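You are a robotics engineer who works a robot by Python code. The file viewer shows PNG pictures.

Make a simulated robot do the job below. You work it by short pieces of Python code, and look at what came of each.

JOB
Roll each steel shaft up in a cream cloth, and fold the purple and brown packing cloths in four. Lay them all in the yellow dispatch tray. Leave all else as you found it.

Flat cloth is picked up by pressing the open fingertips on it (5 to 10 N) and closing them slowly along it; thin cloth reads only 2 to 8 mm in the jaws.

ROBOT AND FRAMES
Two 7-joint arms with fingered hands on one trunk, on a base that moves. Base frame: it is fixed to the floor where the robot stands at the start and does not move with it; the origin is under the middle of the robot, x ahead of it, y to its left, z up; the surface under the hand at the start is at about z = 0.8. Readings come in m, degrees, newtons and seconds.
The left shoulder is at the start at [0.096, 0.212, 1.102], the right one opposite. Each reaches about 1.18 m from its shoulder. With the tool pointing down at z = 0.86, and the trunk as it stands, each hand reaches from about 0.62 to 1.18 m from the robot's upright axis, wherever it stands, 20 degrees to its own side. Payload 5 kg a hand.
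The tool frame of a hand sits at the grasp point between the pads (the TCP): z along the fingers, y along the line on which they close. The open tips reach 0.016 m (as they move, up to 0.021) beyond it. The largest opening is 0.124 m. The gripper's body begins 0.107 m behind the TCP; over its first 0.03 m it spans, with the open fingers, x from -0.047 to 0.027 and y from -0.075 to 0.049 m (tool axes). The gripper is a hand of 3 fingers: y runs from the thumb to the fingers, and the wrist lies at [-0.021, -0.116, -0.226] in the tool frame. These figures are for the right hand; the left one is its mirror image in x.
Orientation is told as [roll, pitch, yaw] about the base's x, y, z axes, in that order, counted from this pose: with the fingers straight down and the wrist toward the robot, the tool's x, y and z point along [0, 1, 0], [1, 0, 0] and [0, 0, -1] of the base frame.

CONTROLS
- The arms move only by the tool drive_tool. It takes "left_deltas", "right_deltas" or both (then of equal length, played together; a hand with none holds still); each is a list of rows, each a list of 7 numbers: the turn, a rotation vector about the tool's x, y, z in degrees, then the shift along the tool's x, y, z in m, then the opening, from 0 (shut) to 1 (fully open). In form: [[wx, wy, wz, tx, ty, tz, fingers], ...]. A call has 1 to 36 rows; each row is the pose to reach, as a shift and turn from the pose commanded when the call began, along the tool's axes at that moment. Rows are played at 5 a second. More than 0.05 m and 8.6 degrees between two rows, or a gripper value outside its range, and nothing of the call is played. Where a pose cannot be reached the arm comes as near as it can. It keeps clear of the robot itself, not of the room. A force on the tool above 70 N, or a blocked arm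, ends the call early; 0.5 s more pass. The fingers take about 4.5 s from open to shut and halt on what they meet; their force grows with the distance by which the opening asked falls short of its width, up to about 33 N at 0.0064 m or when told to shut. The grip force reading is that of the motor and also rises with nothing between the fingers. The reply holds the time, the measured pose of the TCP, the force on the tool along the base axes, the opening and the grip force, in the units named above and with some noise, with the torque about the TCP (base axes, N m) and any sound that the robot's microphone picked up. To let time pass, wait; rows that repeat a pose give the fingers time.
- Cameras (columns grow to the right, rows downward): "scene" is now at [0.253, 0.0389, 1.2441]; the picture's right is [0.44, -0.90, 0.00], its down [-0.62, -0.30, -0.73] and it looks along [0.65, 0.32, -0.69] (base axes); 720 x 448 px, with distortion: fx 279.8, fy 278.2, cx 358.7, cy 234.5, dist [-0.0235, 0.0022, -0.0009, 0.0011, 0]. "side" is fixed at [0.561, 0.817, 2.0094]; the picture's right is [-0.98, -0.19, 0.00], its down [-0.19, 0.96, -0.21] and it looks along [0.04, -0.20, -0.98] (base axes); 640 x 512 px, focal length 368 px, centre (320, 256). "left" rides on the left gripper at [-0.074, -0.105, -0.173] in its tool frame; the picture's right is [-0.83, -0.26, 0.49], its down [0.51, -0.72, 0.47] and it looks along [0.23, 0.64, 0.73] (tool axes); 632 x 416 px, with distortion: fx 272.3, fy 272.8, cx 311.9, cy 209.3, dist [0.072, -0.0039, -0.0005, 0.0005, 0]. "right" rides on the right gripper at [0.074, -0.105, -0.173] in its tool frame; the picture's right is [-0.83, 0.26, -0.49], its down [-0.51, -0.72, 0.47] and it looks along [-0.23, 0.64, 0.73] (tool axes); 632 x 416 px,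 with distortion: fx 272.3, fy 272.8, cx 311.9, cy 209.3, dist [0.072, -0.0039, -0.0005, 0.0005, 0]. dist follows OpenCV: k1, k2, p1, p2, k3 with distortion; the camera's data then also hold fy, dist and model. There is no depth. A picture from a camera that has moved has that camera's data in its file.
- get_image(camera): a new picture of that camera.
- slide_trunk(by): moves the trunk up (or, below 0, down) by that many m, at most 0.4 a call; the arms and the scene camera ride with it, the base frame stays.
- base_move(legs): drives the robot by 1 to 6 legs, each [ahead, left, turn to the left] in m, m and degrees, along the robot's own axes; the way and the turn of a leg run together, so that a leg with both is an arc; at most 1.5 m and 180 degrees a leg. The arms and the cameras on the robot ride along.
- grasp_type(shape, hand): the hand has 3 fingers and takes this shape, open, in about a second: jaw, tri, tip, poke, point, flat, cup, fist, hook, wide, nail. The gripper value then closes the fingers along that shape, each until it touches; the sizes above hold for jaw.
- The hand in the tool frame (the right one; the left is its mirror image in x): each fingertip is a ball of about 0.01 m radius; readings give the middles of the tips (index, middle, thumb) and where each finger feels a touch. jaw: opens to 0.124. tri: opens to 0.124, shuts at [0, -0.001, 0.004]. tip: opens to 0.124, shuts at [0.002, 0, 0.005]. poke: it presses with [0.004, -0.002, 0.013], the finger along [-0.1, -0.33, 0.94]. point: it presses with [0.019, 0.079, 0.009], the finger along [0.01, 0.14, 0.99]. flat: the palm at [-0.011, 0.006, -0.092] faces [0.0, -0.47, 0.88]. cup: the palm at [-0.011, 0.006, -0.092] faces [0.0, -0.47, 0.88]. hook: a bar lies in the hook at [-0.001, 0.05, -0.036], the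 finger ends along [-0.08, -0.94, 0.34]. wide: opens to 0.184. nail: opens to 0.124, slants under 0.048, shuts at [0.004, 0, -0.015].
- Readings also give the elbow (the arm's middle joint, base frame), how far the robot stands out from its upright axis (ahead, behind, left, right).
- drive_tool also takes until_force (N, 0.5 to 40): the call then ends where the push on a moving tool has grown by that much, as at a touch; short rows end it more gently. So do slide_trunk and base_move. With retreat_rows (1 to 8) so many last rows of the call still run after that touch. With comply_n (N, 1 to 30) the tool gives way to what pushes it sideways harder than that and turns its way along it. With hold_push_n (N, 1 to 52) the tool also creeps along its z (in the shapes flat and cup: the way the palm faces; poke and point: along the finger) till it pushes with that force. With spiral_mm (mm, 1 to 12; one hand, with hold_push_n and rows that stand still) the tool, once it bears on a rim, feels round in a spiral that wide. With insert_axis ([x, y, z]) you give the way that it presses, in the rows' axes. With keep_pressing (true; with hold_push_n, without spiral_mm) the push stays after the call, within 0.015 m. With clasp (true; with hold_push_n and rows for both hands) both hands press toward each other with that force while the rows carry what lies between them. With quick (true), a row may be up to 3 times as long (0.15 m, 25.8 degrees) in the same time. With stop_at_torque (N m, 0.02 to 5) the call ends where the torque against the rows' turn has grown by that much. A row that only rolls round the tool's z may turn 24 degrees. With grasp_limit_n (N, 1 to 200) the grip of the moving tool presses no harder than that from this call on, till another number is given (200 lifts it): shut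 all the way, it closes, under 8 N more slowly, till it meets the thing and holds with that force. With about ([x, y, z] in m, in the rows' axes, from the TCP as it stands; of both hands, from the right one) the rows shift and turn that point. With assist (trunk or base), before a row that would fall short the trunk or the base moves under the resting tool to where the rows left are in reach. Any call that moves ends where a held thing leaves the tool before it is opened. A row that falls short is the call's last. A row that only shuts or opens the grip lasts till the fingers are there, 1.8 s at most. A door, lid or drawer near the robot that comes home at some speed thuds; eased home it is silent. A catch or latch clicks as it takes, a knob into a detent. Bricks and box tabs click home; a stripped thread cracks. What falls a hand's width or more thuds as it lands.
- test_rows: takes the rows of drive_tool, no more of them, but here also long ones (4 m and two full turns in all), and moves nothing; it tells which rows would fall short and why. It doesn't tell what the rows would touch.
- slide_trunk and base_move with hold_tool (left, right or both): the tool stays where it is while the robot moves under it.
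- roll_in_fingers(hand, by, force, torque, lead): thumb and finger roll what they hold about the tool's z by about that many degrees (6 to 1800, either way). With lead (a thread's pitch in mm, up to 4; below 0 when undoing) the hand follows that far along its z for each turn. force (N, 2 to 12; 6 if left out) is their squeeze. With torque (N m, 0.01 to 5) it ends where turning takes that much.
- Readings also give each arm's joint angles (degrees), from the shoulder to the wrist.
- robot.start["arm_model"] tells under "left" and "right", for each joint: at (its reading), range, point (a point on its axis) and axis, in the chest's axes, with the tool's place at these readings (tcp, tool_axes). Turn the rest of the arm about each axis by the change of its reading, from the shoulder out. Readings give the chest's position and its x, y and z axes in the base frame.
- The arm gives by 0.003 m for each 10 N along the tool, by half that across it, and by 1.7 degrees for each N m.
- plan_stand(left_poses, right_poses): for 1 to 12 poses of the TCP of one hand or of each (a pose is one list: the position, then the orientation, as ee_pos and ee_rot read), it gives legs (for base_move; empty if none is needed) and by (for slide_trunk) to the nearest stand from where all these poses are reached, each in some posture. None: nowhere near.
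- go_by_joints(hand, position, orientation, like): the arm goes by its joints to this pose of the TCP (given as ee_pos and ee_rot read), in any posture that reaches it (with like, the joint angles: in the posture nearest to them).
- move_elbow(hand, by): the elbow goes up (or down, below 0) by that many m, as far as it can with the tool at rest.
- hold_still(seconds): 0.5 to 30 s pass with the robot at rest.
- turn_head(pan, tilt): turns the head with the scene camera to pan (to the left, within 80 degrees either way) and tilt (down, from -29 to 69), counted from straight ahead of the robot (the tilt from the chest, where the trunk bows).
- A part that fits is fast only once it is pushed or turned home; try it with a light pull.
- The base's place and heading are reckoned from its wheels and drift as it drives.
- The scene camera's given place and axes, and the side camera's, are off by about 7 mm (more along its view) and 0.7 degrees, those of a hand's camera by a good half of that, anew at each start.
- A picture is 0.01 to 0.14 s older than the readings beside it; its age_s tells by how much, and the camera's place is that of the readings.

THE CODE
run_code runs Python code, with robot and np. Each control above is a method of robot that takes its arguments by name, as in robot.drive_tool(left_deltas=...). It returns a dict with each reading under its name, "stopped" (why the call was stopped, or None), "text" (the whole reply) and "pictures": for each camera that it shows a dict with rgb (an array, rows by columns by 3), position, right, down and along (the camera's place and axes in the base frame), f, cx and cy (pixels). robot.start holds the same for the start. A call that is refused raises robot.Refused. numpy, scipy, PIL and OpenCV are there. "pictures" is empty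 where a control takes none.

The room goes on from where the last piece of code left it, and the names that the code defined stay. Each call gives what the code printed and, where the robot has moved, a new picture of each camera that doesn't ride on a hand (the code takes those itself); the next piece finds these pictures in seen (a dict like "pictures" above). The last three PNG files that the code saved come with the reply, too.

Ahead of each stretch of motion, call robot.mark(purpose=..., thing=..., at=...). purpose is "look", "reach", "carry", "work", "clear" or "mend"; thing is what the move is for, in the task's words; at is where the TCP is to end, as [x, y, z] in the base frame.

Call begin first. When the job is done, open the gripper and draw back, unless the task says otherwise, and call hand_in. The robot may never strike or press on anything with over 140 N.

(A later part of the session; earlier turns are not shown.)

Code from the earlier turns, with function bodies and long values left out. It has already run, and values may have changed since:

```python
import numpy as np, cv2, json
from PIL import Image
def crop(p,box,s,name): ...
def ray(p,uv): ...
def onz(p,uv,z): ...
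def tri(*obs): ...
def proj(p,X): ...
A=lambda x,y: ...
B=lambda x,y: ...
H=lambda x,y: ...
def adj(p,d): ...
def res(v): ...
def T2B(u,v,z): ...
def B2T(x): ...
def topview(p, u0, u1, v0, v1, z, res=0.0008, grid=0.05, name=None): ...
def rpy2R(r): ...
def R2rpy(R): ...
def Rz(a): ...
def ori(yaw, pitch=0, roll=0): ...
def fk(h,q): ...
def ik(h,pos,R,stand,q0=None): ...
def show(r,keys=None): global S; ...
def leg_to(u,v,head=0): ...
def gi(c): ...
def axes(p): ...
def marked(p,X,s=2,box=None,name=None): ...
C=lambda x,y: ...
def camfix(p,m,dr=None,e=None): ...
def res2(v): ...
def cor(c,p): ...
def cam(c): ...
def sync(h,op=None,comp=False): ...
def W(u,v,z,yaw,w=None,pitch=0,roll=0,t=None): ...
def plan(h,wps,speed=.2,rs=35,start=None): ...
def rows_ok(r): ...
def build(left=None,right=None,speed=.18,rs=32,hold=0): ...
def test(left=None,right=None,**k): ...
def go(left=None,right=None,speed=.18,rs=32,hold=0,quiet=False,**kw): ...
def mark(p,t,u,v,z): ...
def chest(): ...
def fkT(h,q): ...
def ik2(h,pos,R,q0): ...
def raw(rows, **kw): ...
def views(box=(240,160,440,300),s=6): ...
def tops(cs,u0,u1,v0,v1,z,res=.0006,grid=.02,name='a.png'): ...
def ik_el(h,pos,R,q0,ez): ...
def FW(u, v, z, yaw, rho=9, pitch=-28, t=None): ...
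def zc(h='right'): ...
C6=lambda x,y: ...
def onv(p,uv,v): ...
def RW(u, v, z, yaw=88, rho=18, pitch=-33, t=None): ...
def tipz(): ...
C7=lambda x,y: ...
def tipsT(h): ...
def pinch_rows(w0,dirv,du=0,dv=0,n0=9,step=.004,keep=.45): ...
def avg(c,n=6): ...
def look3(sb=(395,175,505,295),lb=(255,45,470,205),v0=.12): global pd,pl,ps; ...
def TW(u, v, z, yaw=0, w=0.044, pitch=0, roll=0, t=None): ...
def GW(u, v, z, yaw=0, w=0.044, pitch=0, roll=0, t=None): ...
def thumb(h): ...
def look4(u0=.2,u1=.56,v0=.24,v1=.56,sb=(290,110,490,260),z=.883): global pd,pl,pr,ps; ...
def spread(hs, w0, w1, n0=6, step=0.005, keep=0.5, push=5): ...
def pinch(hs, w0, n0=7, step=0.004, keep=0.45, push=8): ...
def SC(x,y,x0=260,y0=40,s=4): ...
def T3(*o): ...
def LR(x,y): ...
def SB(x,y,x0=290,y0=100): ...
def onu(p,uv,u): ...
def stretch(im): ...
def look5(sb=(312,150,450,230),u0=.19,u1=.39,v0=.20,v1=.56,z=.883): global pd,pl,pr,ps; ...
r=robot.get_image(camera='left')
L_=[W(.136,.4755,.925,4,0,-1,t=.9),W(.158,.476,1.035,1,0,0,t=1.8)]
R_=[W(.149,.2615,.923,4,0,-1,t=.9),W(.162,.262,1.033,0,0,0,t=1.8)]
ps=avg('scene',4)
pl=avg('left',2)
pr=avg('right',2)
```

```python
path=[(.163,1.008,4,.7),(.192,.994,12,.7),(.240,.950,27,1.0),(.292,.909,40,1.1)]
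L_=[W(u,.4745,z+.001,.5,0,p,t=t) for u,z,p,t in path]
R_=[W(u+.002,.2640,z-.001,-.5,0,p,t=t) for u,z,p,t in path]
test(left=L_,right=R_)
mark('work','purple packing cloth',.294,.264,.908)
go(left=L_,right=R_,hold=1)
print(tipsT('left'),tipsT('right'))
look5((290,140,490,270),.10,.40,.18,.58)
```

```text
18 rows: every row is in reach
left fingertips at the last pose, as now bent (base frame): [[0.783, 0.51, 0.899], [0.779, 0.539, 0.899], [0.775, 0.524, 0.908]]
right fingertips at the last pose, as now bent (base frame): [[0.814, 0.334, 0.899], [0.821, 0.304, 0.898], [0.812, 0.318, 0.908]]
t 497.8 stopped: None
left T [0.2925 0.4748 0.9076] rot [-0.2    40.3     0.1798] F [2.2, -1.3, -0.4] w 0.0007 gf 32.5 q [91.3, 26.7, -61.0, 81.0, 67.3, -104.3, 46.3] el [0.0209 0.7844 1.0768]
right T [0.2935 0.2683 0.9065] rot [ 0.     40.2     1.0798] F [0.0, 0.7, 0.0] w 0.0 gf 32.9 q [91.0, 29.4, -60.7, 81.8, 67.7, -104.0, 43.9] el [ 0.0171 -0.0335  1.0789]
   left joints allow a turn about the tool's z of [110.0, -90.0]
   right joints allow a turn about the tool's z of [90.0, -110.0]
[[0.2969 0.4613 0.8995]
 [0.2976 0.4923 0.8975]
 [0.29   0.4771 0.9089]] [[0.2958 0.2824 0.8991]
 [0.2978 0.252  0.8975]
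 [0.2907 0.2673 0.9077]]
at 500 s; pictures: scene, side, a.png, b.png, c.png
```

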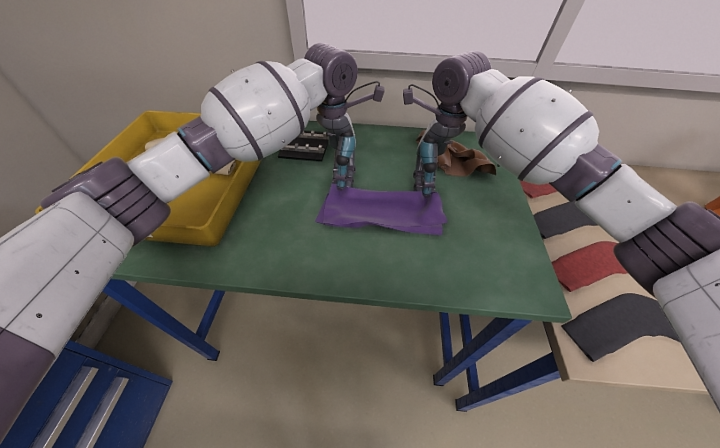

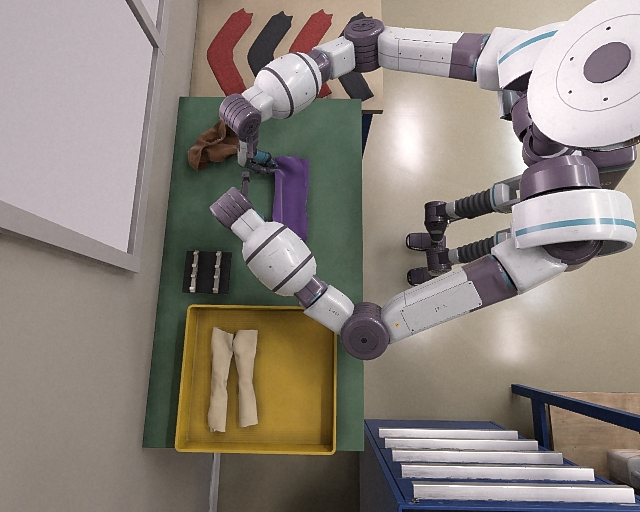

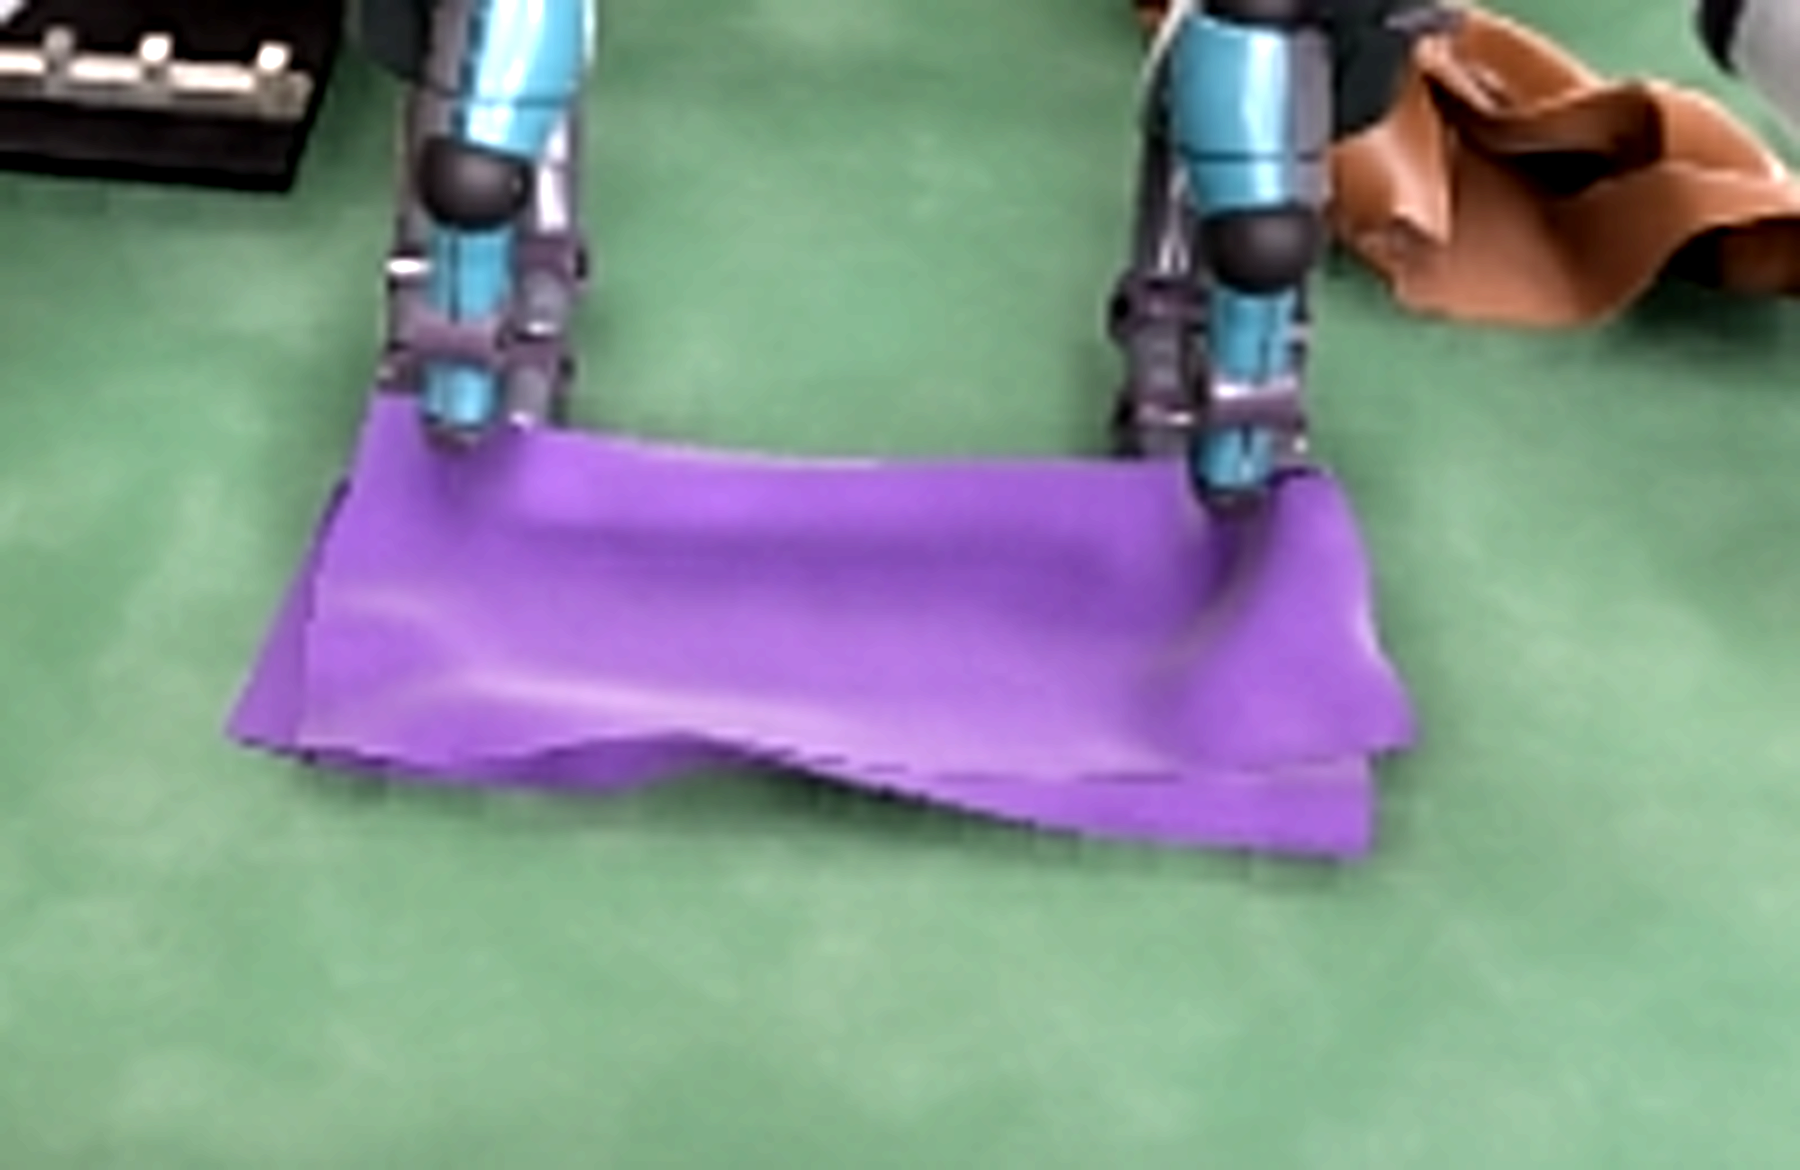

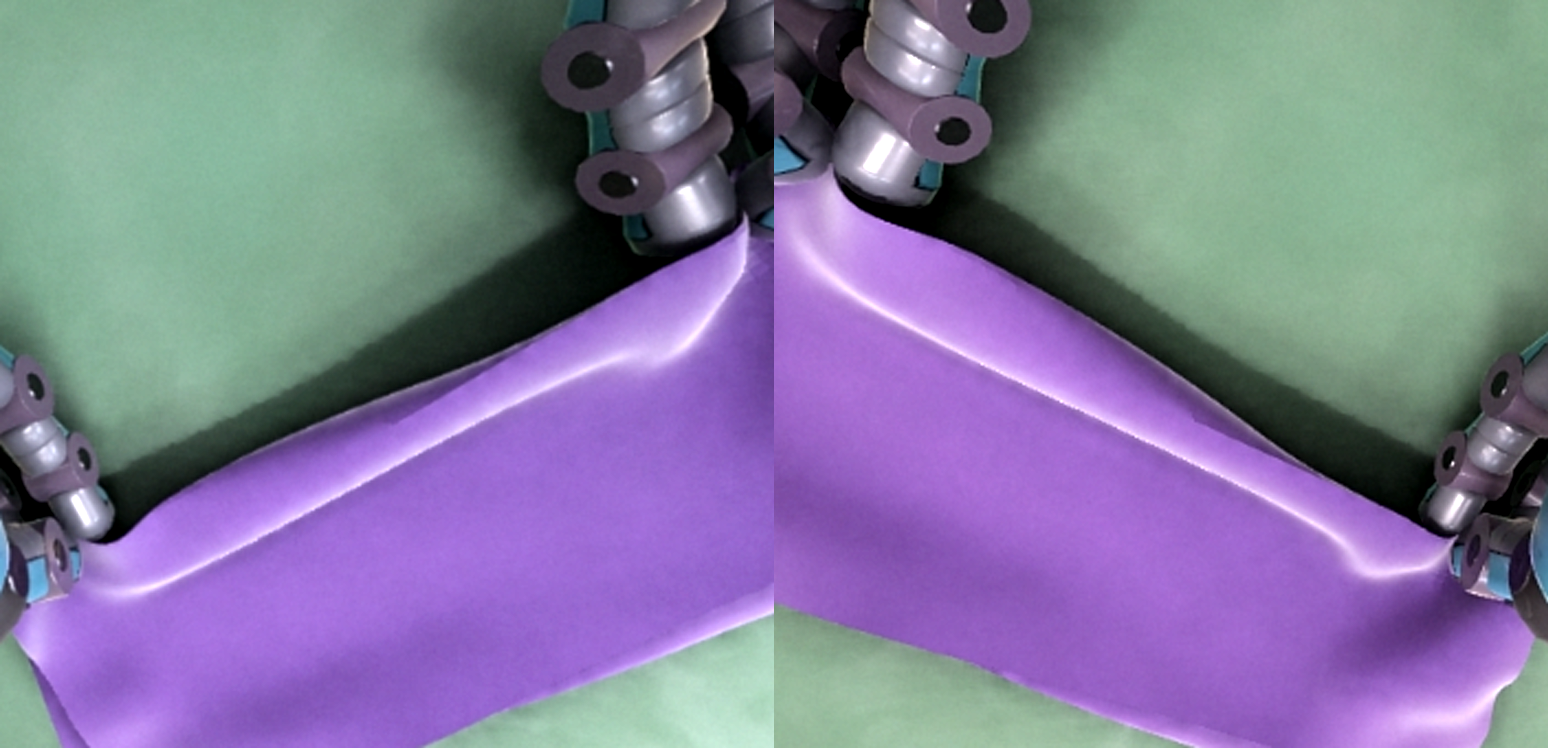

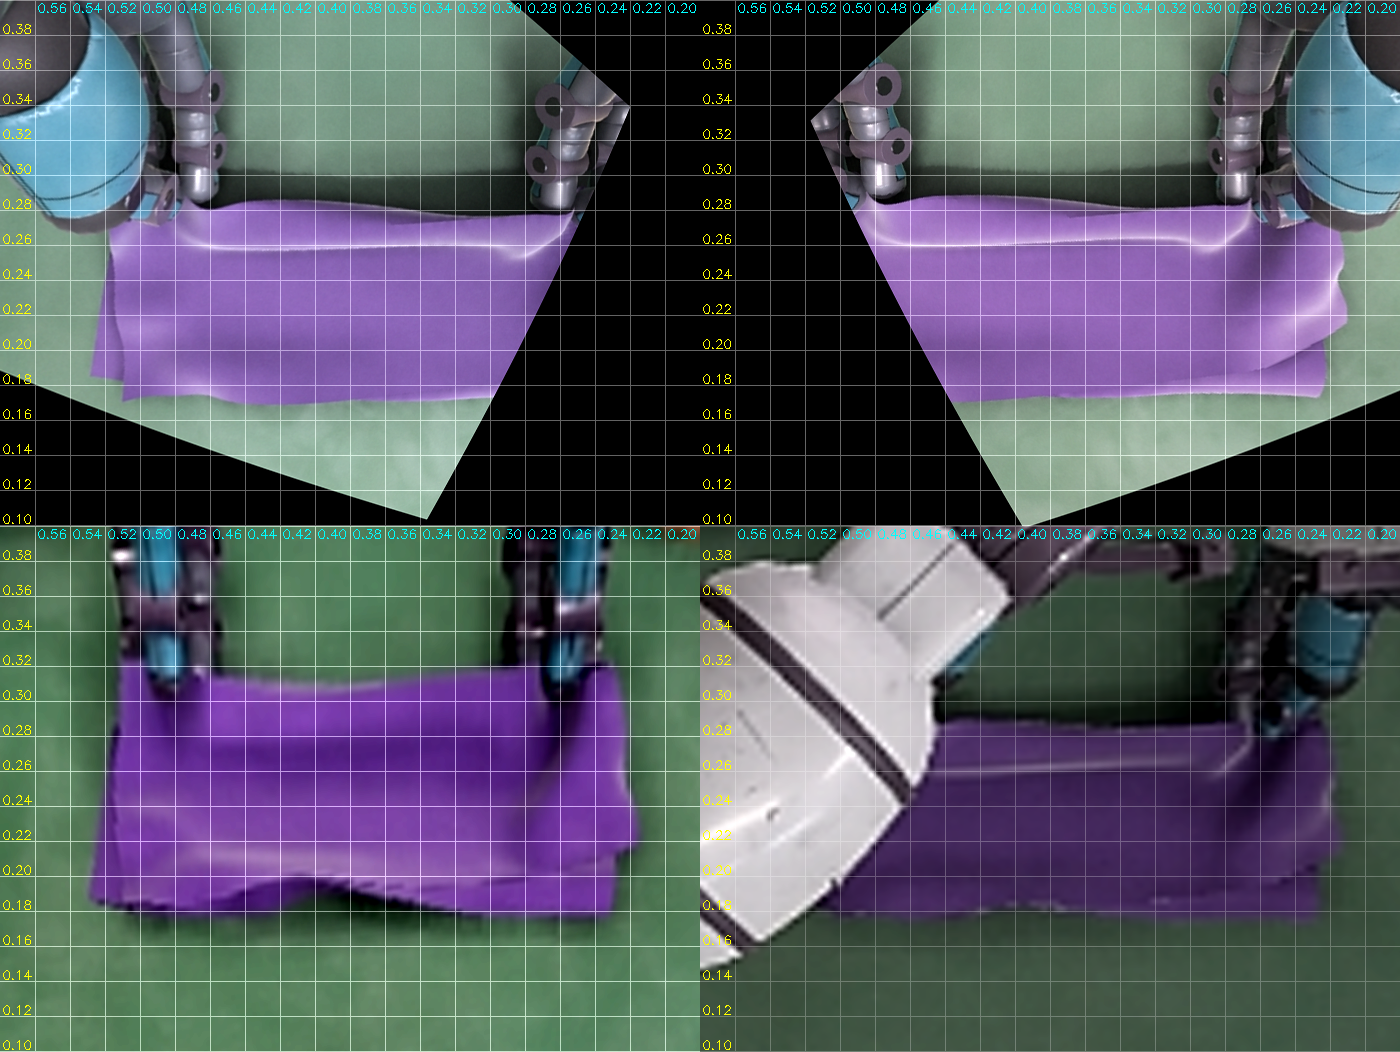

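```python
mark('clear','purple packing cloth',.32,.264,.945)
L_=[GW(.3015,.4745,.899,.5,.026,40,t=1.2),GW(.332,.4745,.915,.5,.036,40,t=.8)]
R_=[GW(.3025,.264,.898,-.5,.026,40,t=1.2),GW(.333,.264,.914,-.5,.036,40,t=.8)]
go(left=L_,right=R_,hold=1)
print(tipsT('left'),tipsT('right'))
look5((290,140,490,270),.10,.40,.18,.58)
```

```text
t 502.2 stopped: None
left T [0.315  0.4752 0.9343] rot [-0.1    40.3     0.1798] F [1.6, -0.9, -0.6] w 0.0349 gf 0.0 q [95.5, 25.6, -62.8, 76.8, 69.6, -104.3, 44.7] el [0.0364 0.7747 1.103 ]
right T [0.3141 0.2688 0.9345] rot [ 0.     40.2     1.0798] F [-0.1, 0.5, 0.3] w 0.0333 gf 0.1 q [93.8, 27.6, -60.0, 78.0, 68.1, -105.6, 42.1] el [ 0.0305 -0.0207  1.0952]
   left joints allow a turn about the tool's z of [100.0, -90.0]
   right joints allow a turn about the tool's z of [90.0, -100.0]
[[0.3337 0.4654 0.9127]
 [0.332  0.4908 0.9133]
 [0.2905 0.4754 0.9505]] [[0.3313 0.2781 0.913 ]
 [0.3318 0.2531 0.9131]
 [0.2898 0.2682 0.9496]]
at 502 s; pictures: scene, side, a.png, b.png, c.png
```

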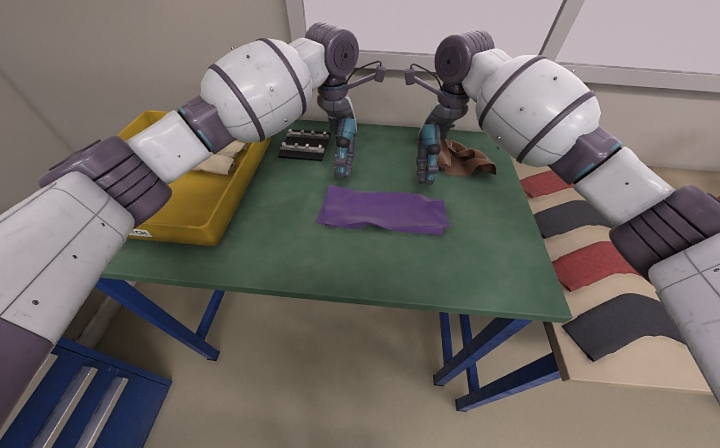

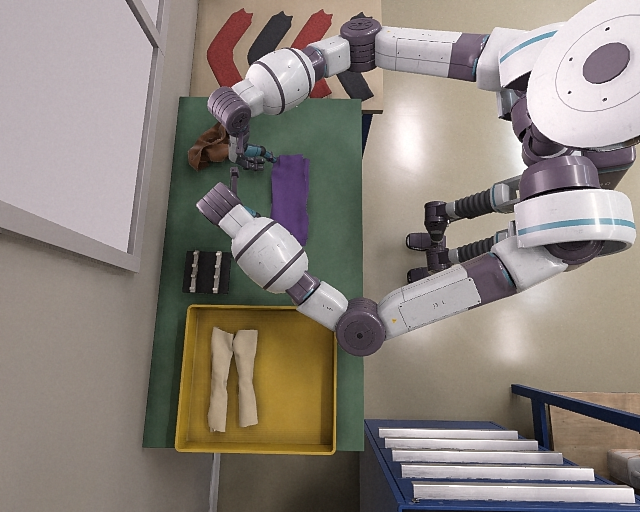

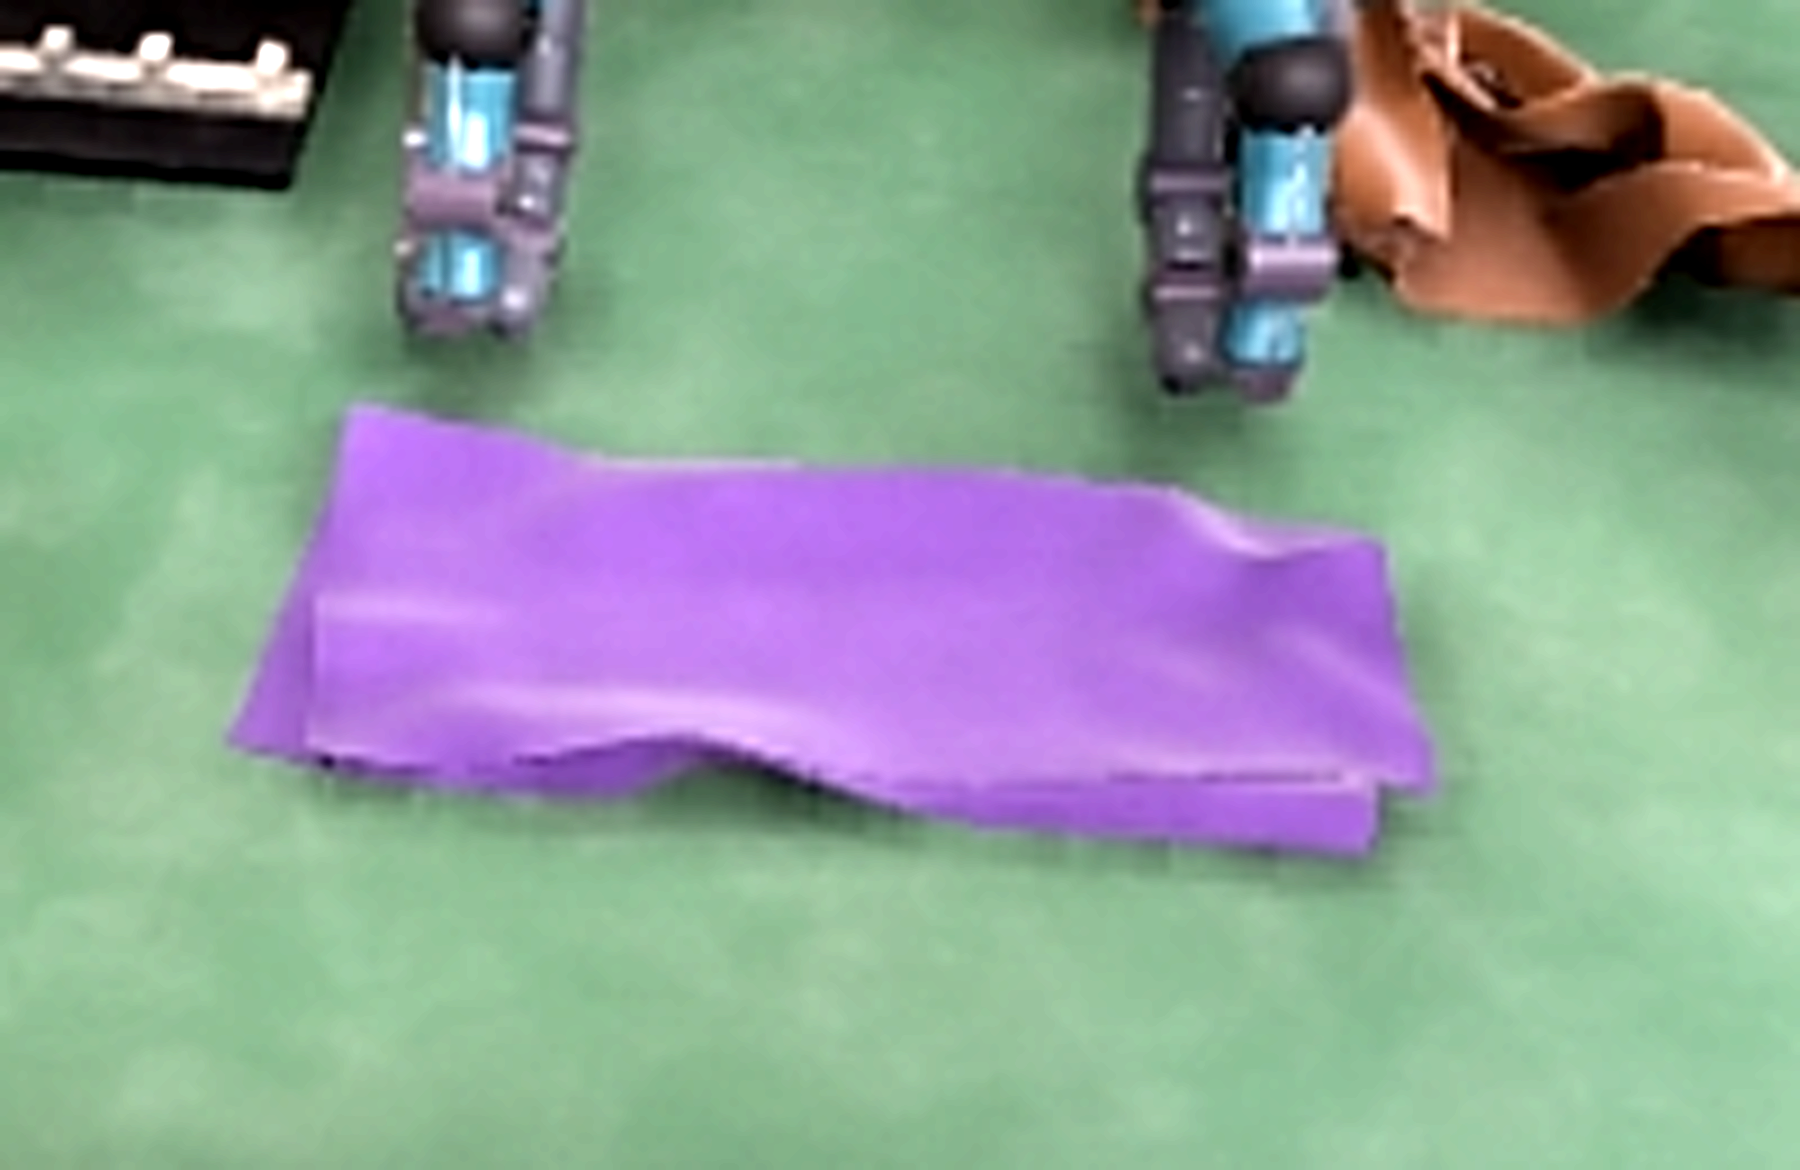

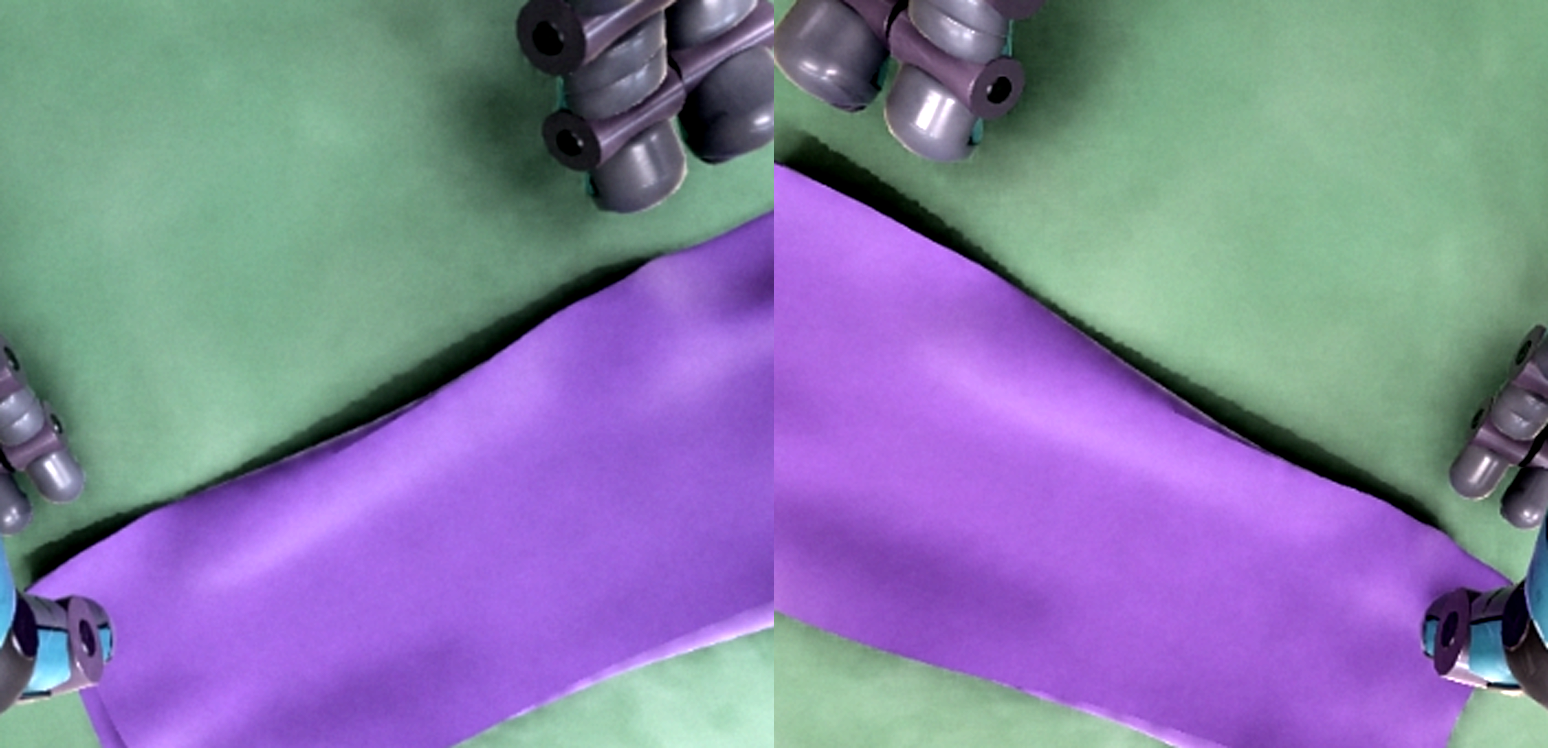

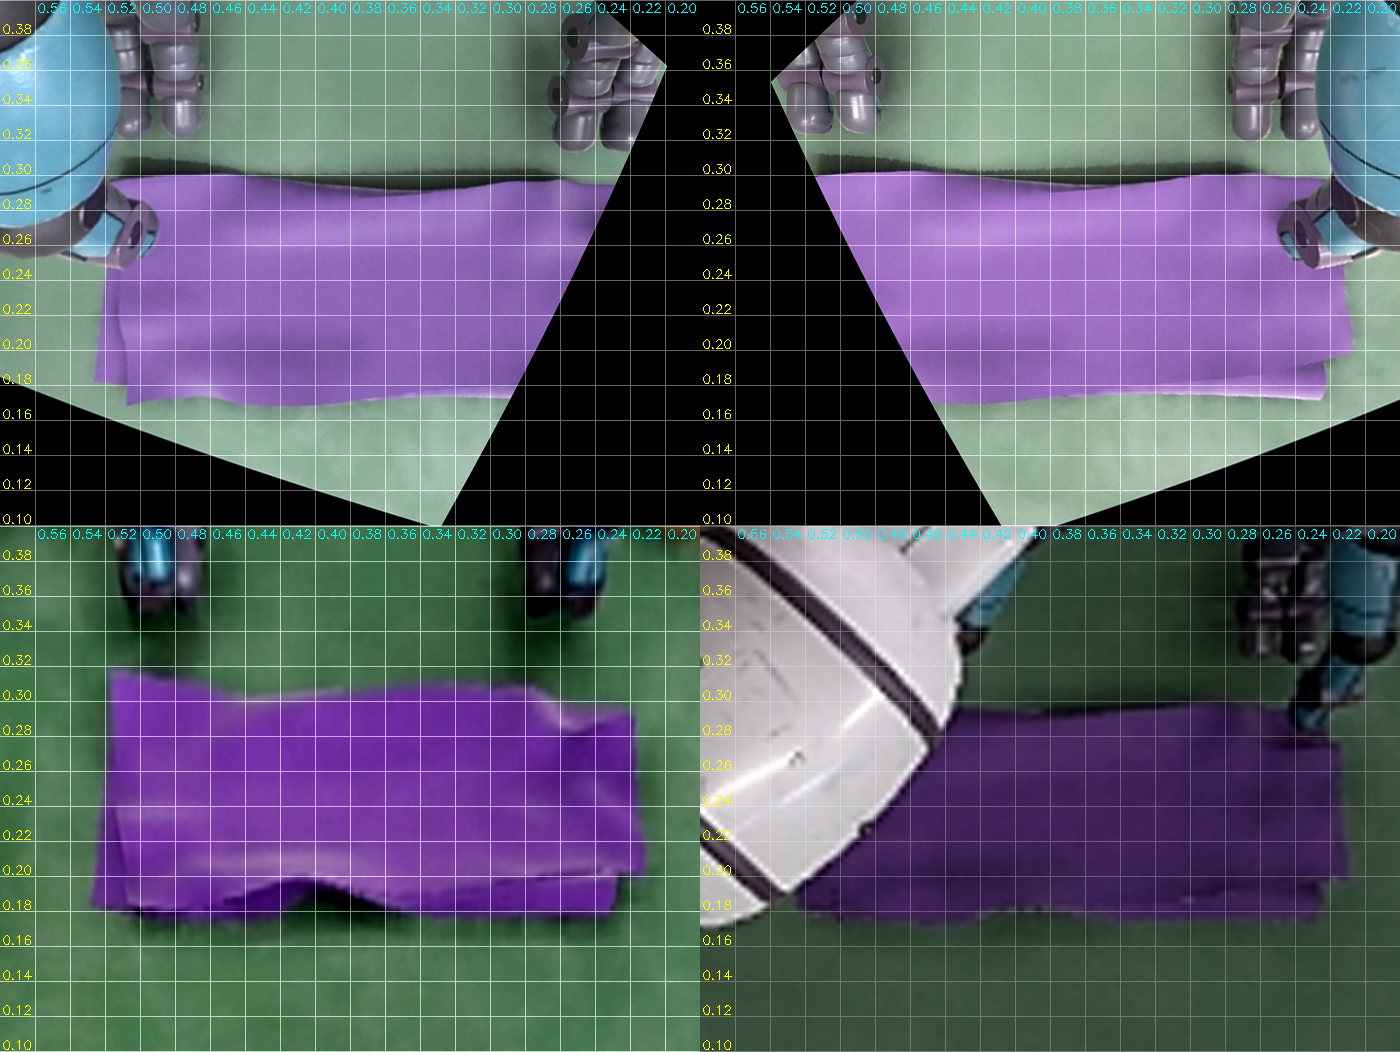

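```python
mark('reach','purple packing cloth',.238,.369,.90)
L_=[W(.30,.455,.975,-25,.042,24,t=1.1),W(.255,.395,.965,-70,.05,5,t=1.4),W(.238,.369,.922,-90,.05,-1.5,t=1.0)]
R_=[W(.325,.235,.985,0,.04,24,t=1.1),W(.365,.15,1.005,0,.046,4,t=1.4),W(.37,.14,1.005,0,.046,0,t=1.0)]
test(left=L_,right=R_)
go(left=L_,right=R_,hold=1)
print(tipsT('left'))
ps=avg('scene',4);pl=avg('left',2);pr=avg('right',3);pd=avg('side',4)
Image.fromarray(np.hstack([stretch(topview(p,.12,.36,.18,.56,.885,.38/700,.02)) for p in(pl,ps)])).save('a.png')
Image.fromarray(stretch(marked(pr,None,2.6,(0,0,632,416)))).save('b.png')
```

```text
18 rows: every row is in reach
left fingertips at the last pose, as now bent (base frame): [[0.738, 0.38, 0.916], [0.763, 0.386, 0.916], [0.737, 0.438, 0.916]]
right fingertips at the last pose, as now bent (base frame): [[0.939, 0.228, 0.998], [0.944, 0.203, 0.998], [0.887, 0.208, 0.999]]
t 506.4 stopped: None
left T [0.2388 0.3695 0.9202] rot [ -0.2     -1.7    -90.0202] F [0.4, -0.5, -0.2] w 0.0488 gf 0.0 q [84.3, 31.5, -58.0, 97.3, 86.6, -74.0, -36.0] el [-0.0174  0.8207  1.039 ]
right T [0.3729 0.1459 1.0032] rot [0.2    0.3    1.7798] F [0.0, 0.5, 0.1] w 0.0446 gf 0.0 q [89.3, 47.4, -54.6, 100.7, 49.5, -79.8, 42.3] el [-0.0623 -0.1596  1.1079]
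   left joints allow a turn about the tool's z of [150.0, -180.0]
   right joints allow a turn about the tool's z of [140.0, -200.0]
!! off right [ 0.0018  0.0063 -0.0018] 1.8154421884219967
[[0.2297 0.3355 0.9164]
 [0.2548 0.3355 0.9167]
 [0.239  0.4062 0.9162]]
at 506 s; pictures: scene, side, a.png, b.png
```

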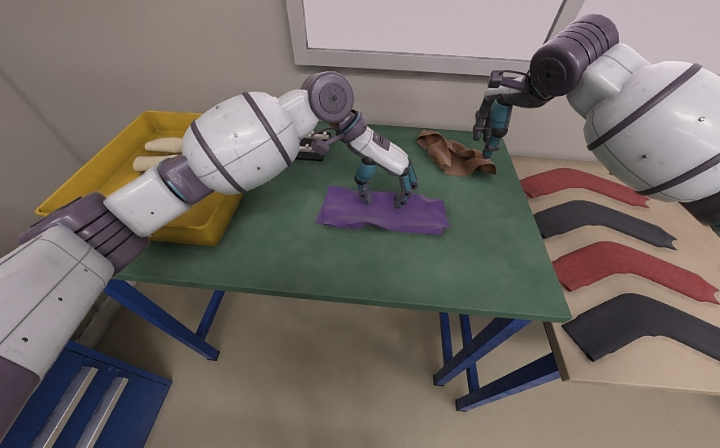

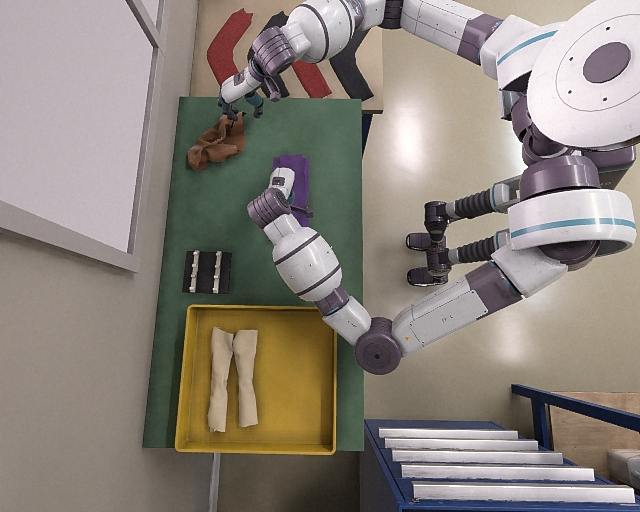

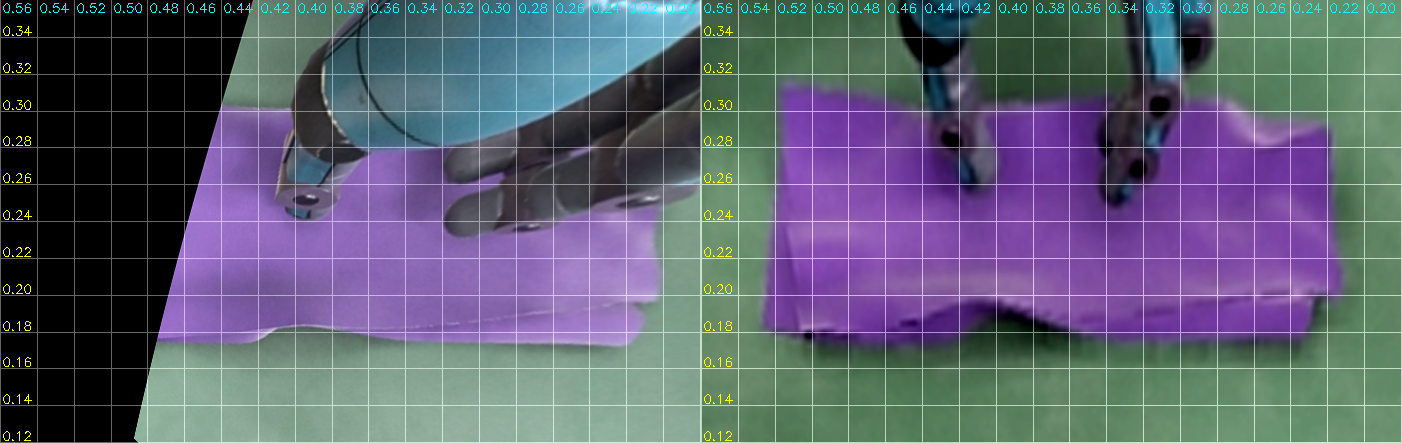

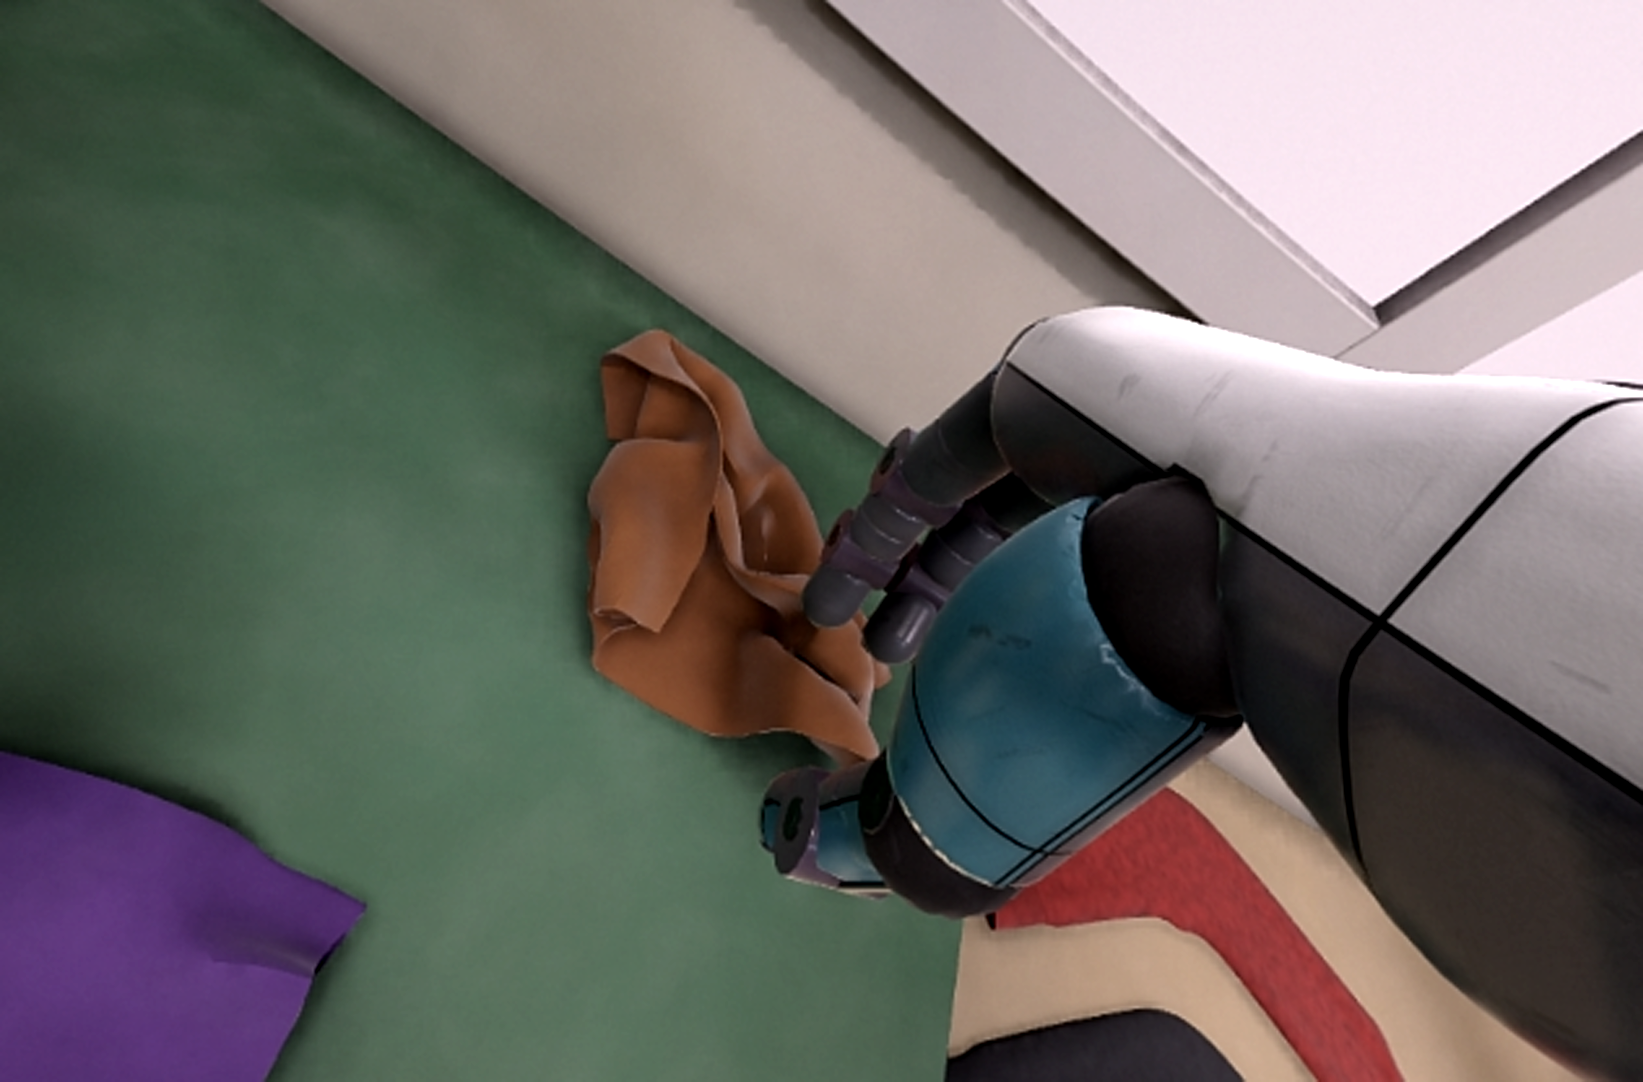

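```python
pb1=pr
go(left=[W(.238,.369,.9005,-90,.05,-1.5,t=.7)],quiet=True)
pinch(['left'],.05,n0=6,keep=0,push=9)
print(tipsT('left'))
ps=avg('scene',4);pl=avg('left',2);pr=avg('right',2)
Image.fromarray(stretch(marked(ps,None,10,(300,160,470,260)))).save('a.png')
Image.fromarray(stretch(marked(pl,None,2.6,(100,60,632,416)))).save('b.png')
```

```text
t 515.7 stopped: None
left T [0.2379 0.369  0.8982] rot [ -0.4     -2.1    -89.9202] F [-1.2, -0.9, 10.6] w 0.0032 gf 33.2 q [82.5, 31.3, -58.1, 96.5, 85.8, -72.8, -37.4] el [-0.0238  0.8197  1.0261]
right T [0.3725 0.1461 1.004 ] rot [0.2    0.2    1.7798] F [-0.1, 0.6, -0.2] w 0.0446 gf 0.1 q [89.3, 47.3, -54.6, 100.6, 49.5, -79.8, 42.3] el [-0.0622 -0.1586  1.1092]
   left_mean force [0.45, -0.64, 8.62]
   right_mean force [0.07, 0.7, -0.04]
   left joints allow a turn about the tool's z of [150.0, -120.0]
[[0.2272 0.3581 0.894 ]
 [0.2523 0.3638 0.8963]
 [0.236  0.3737 0.8974]]
at 516 s; pictures: scene, side, a.png, b.png
```

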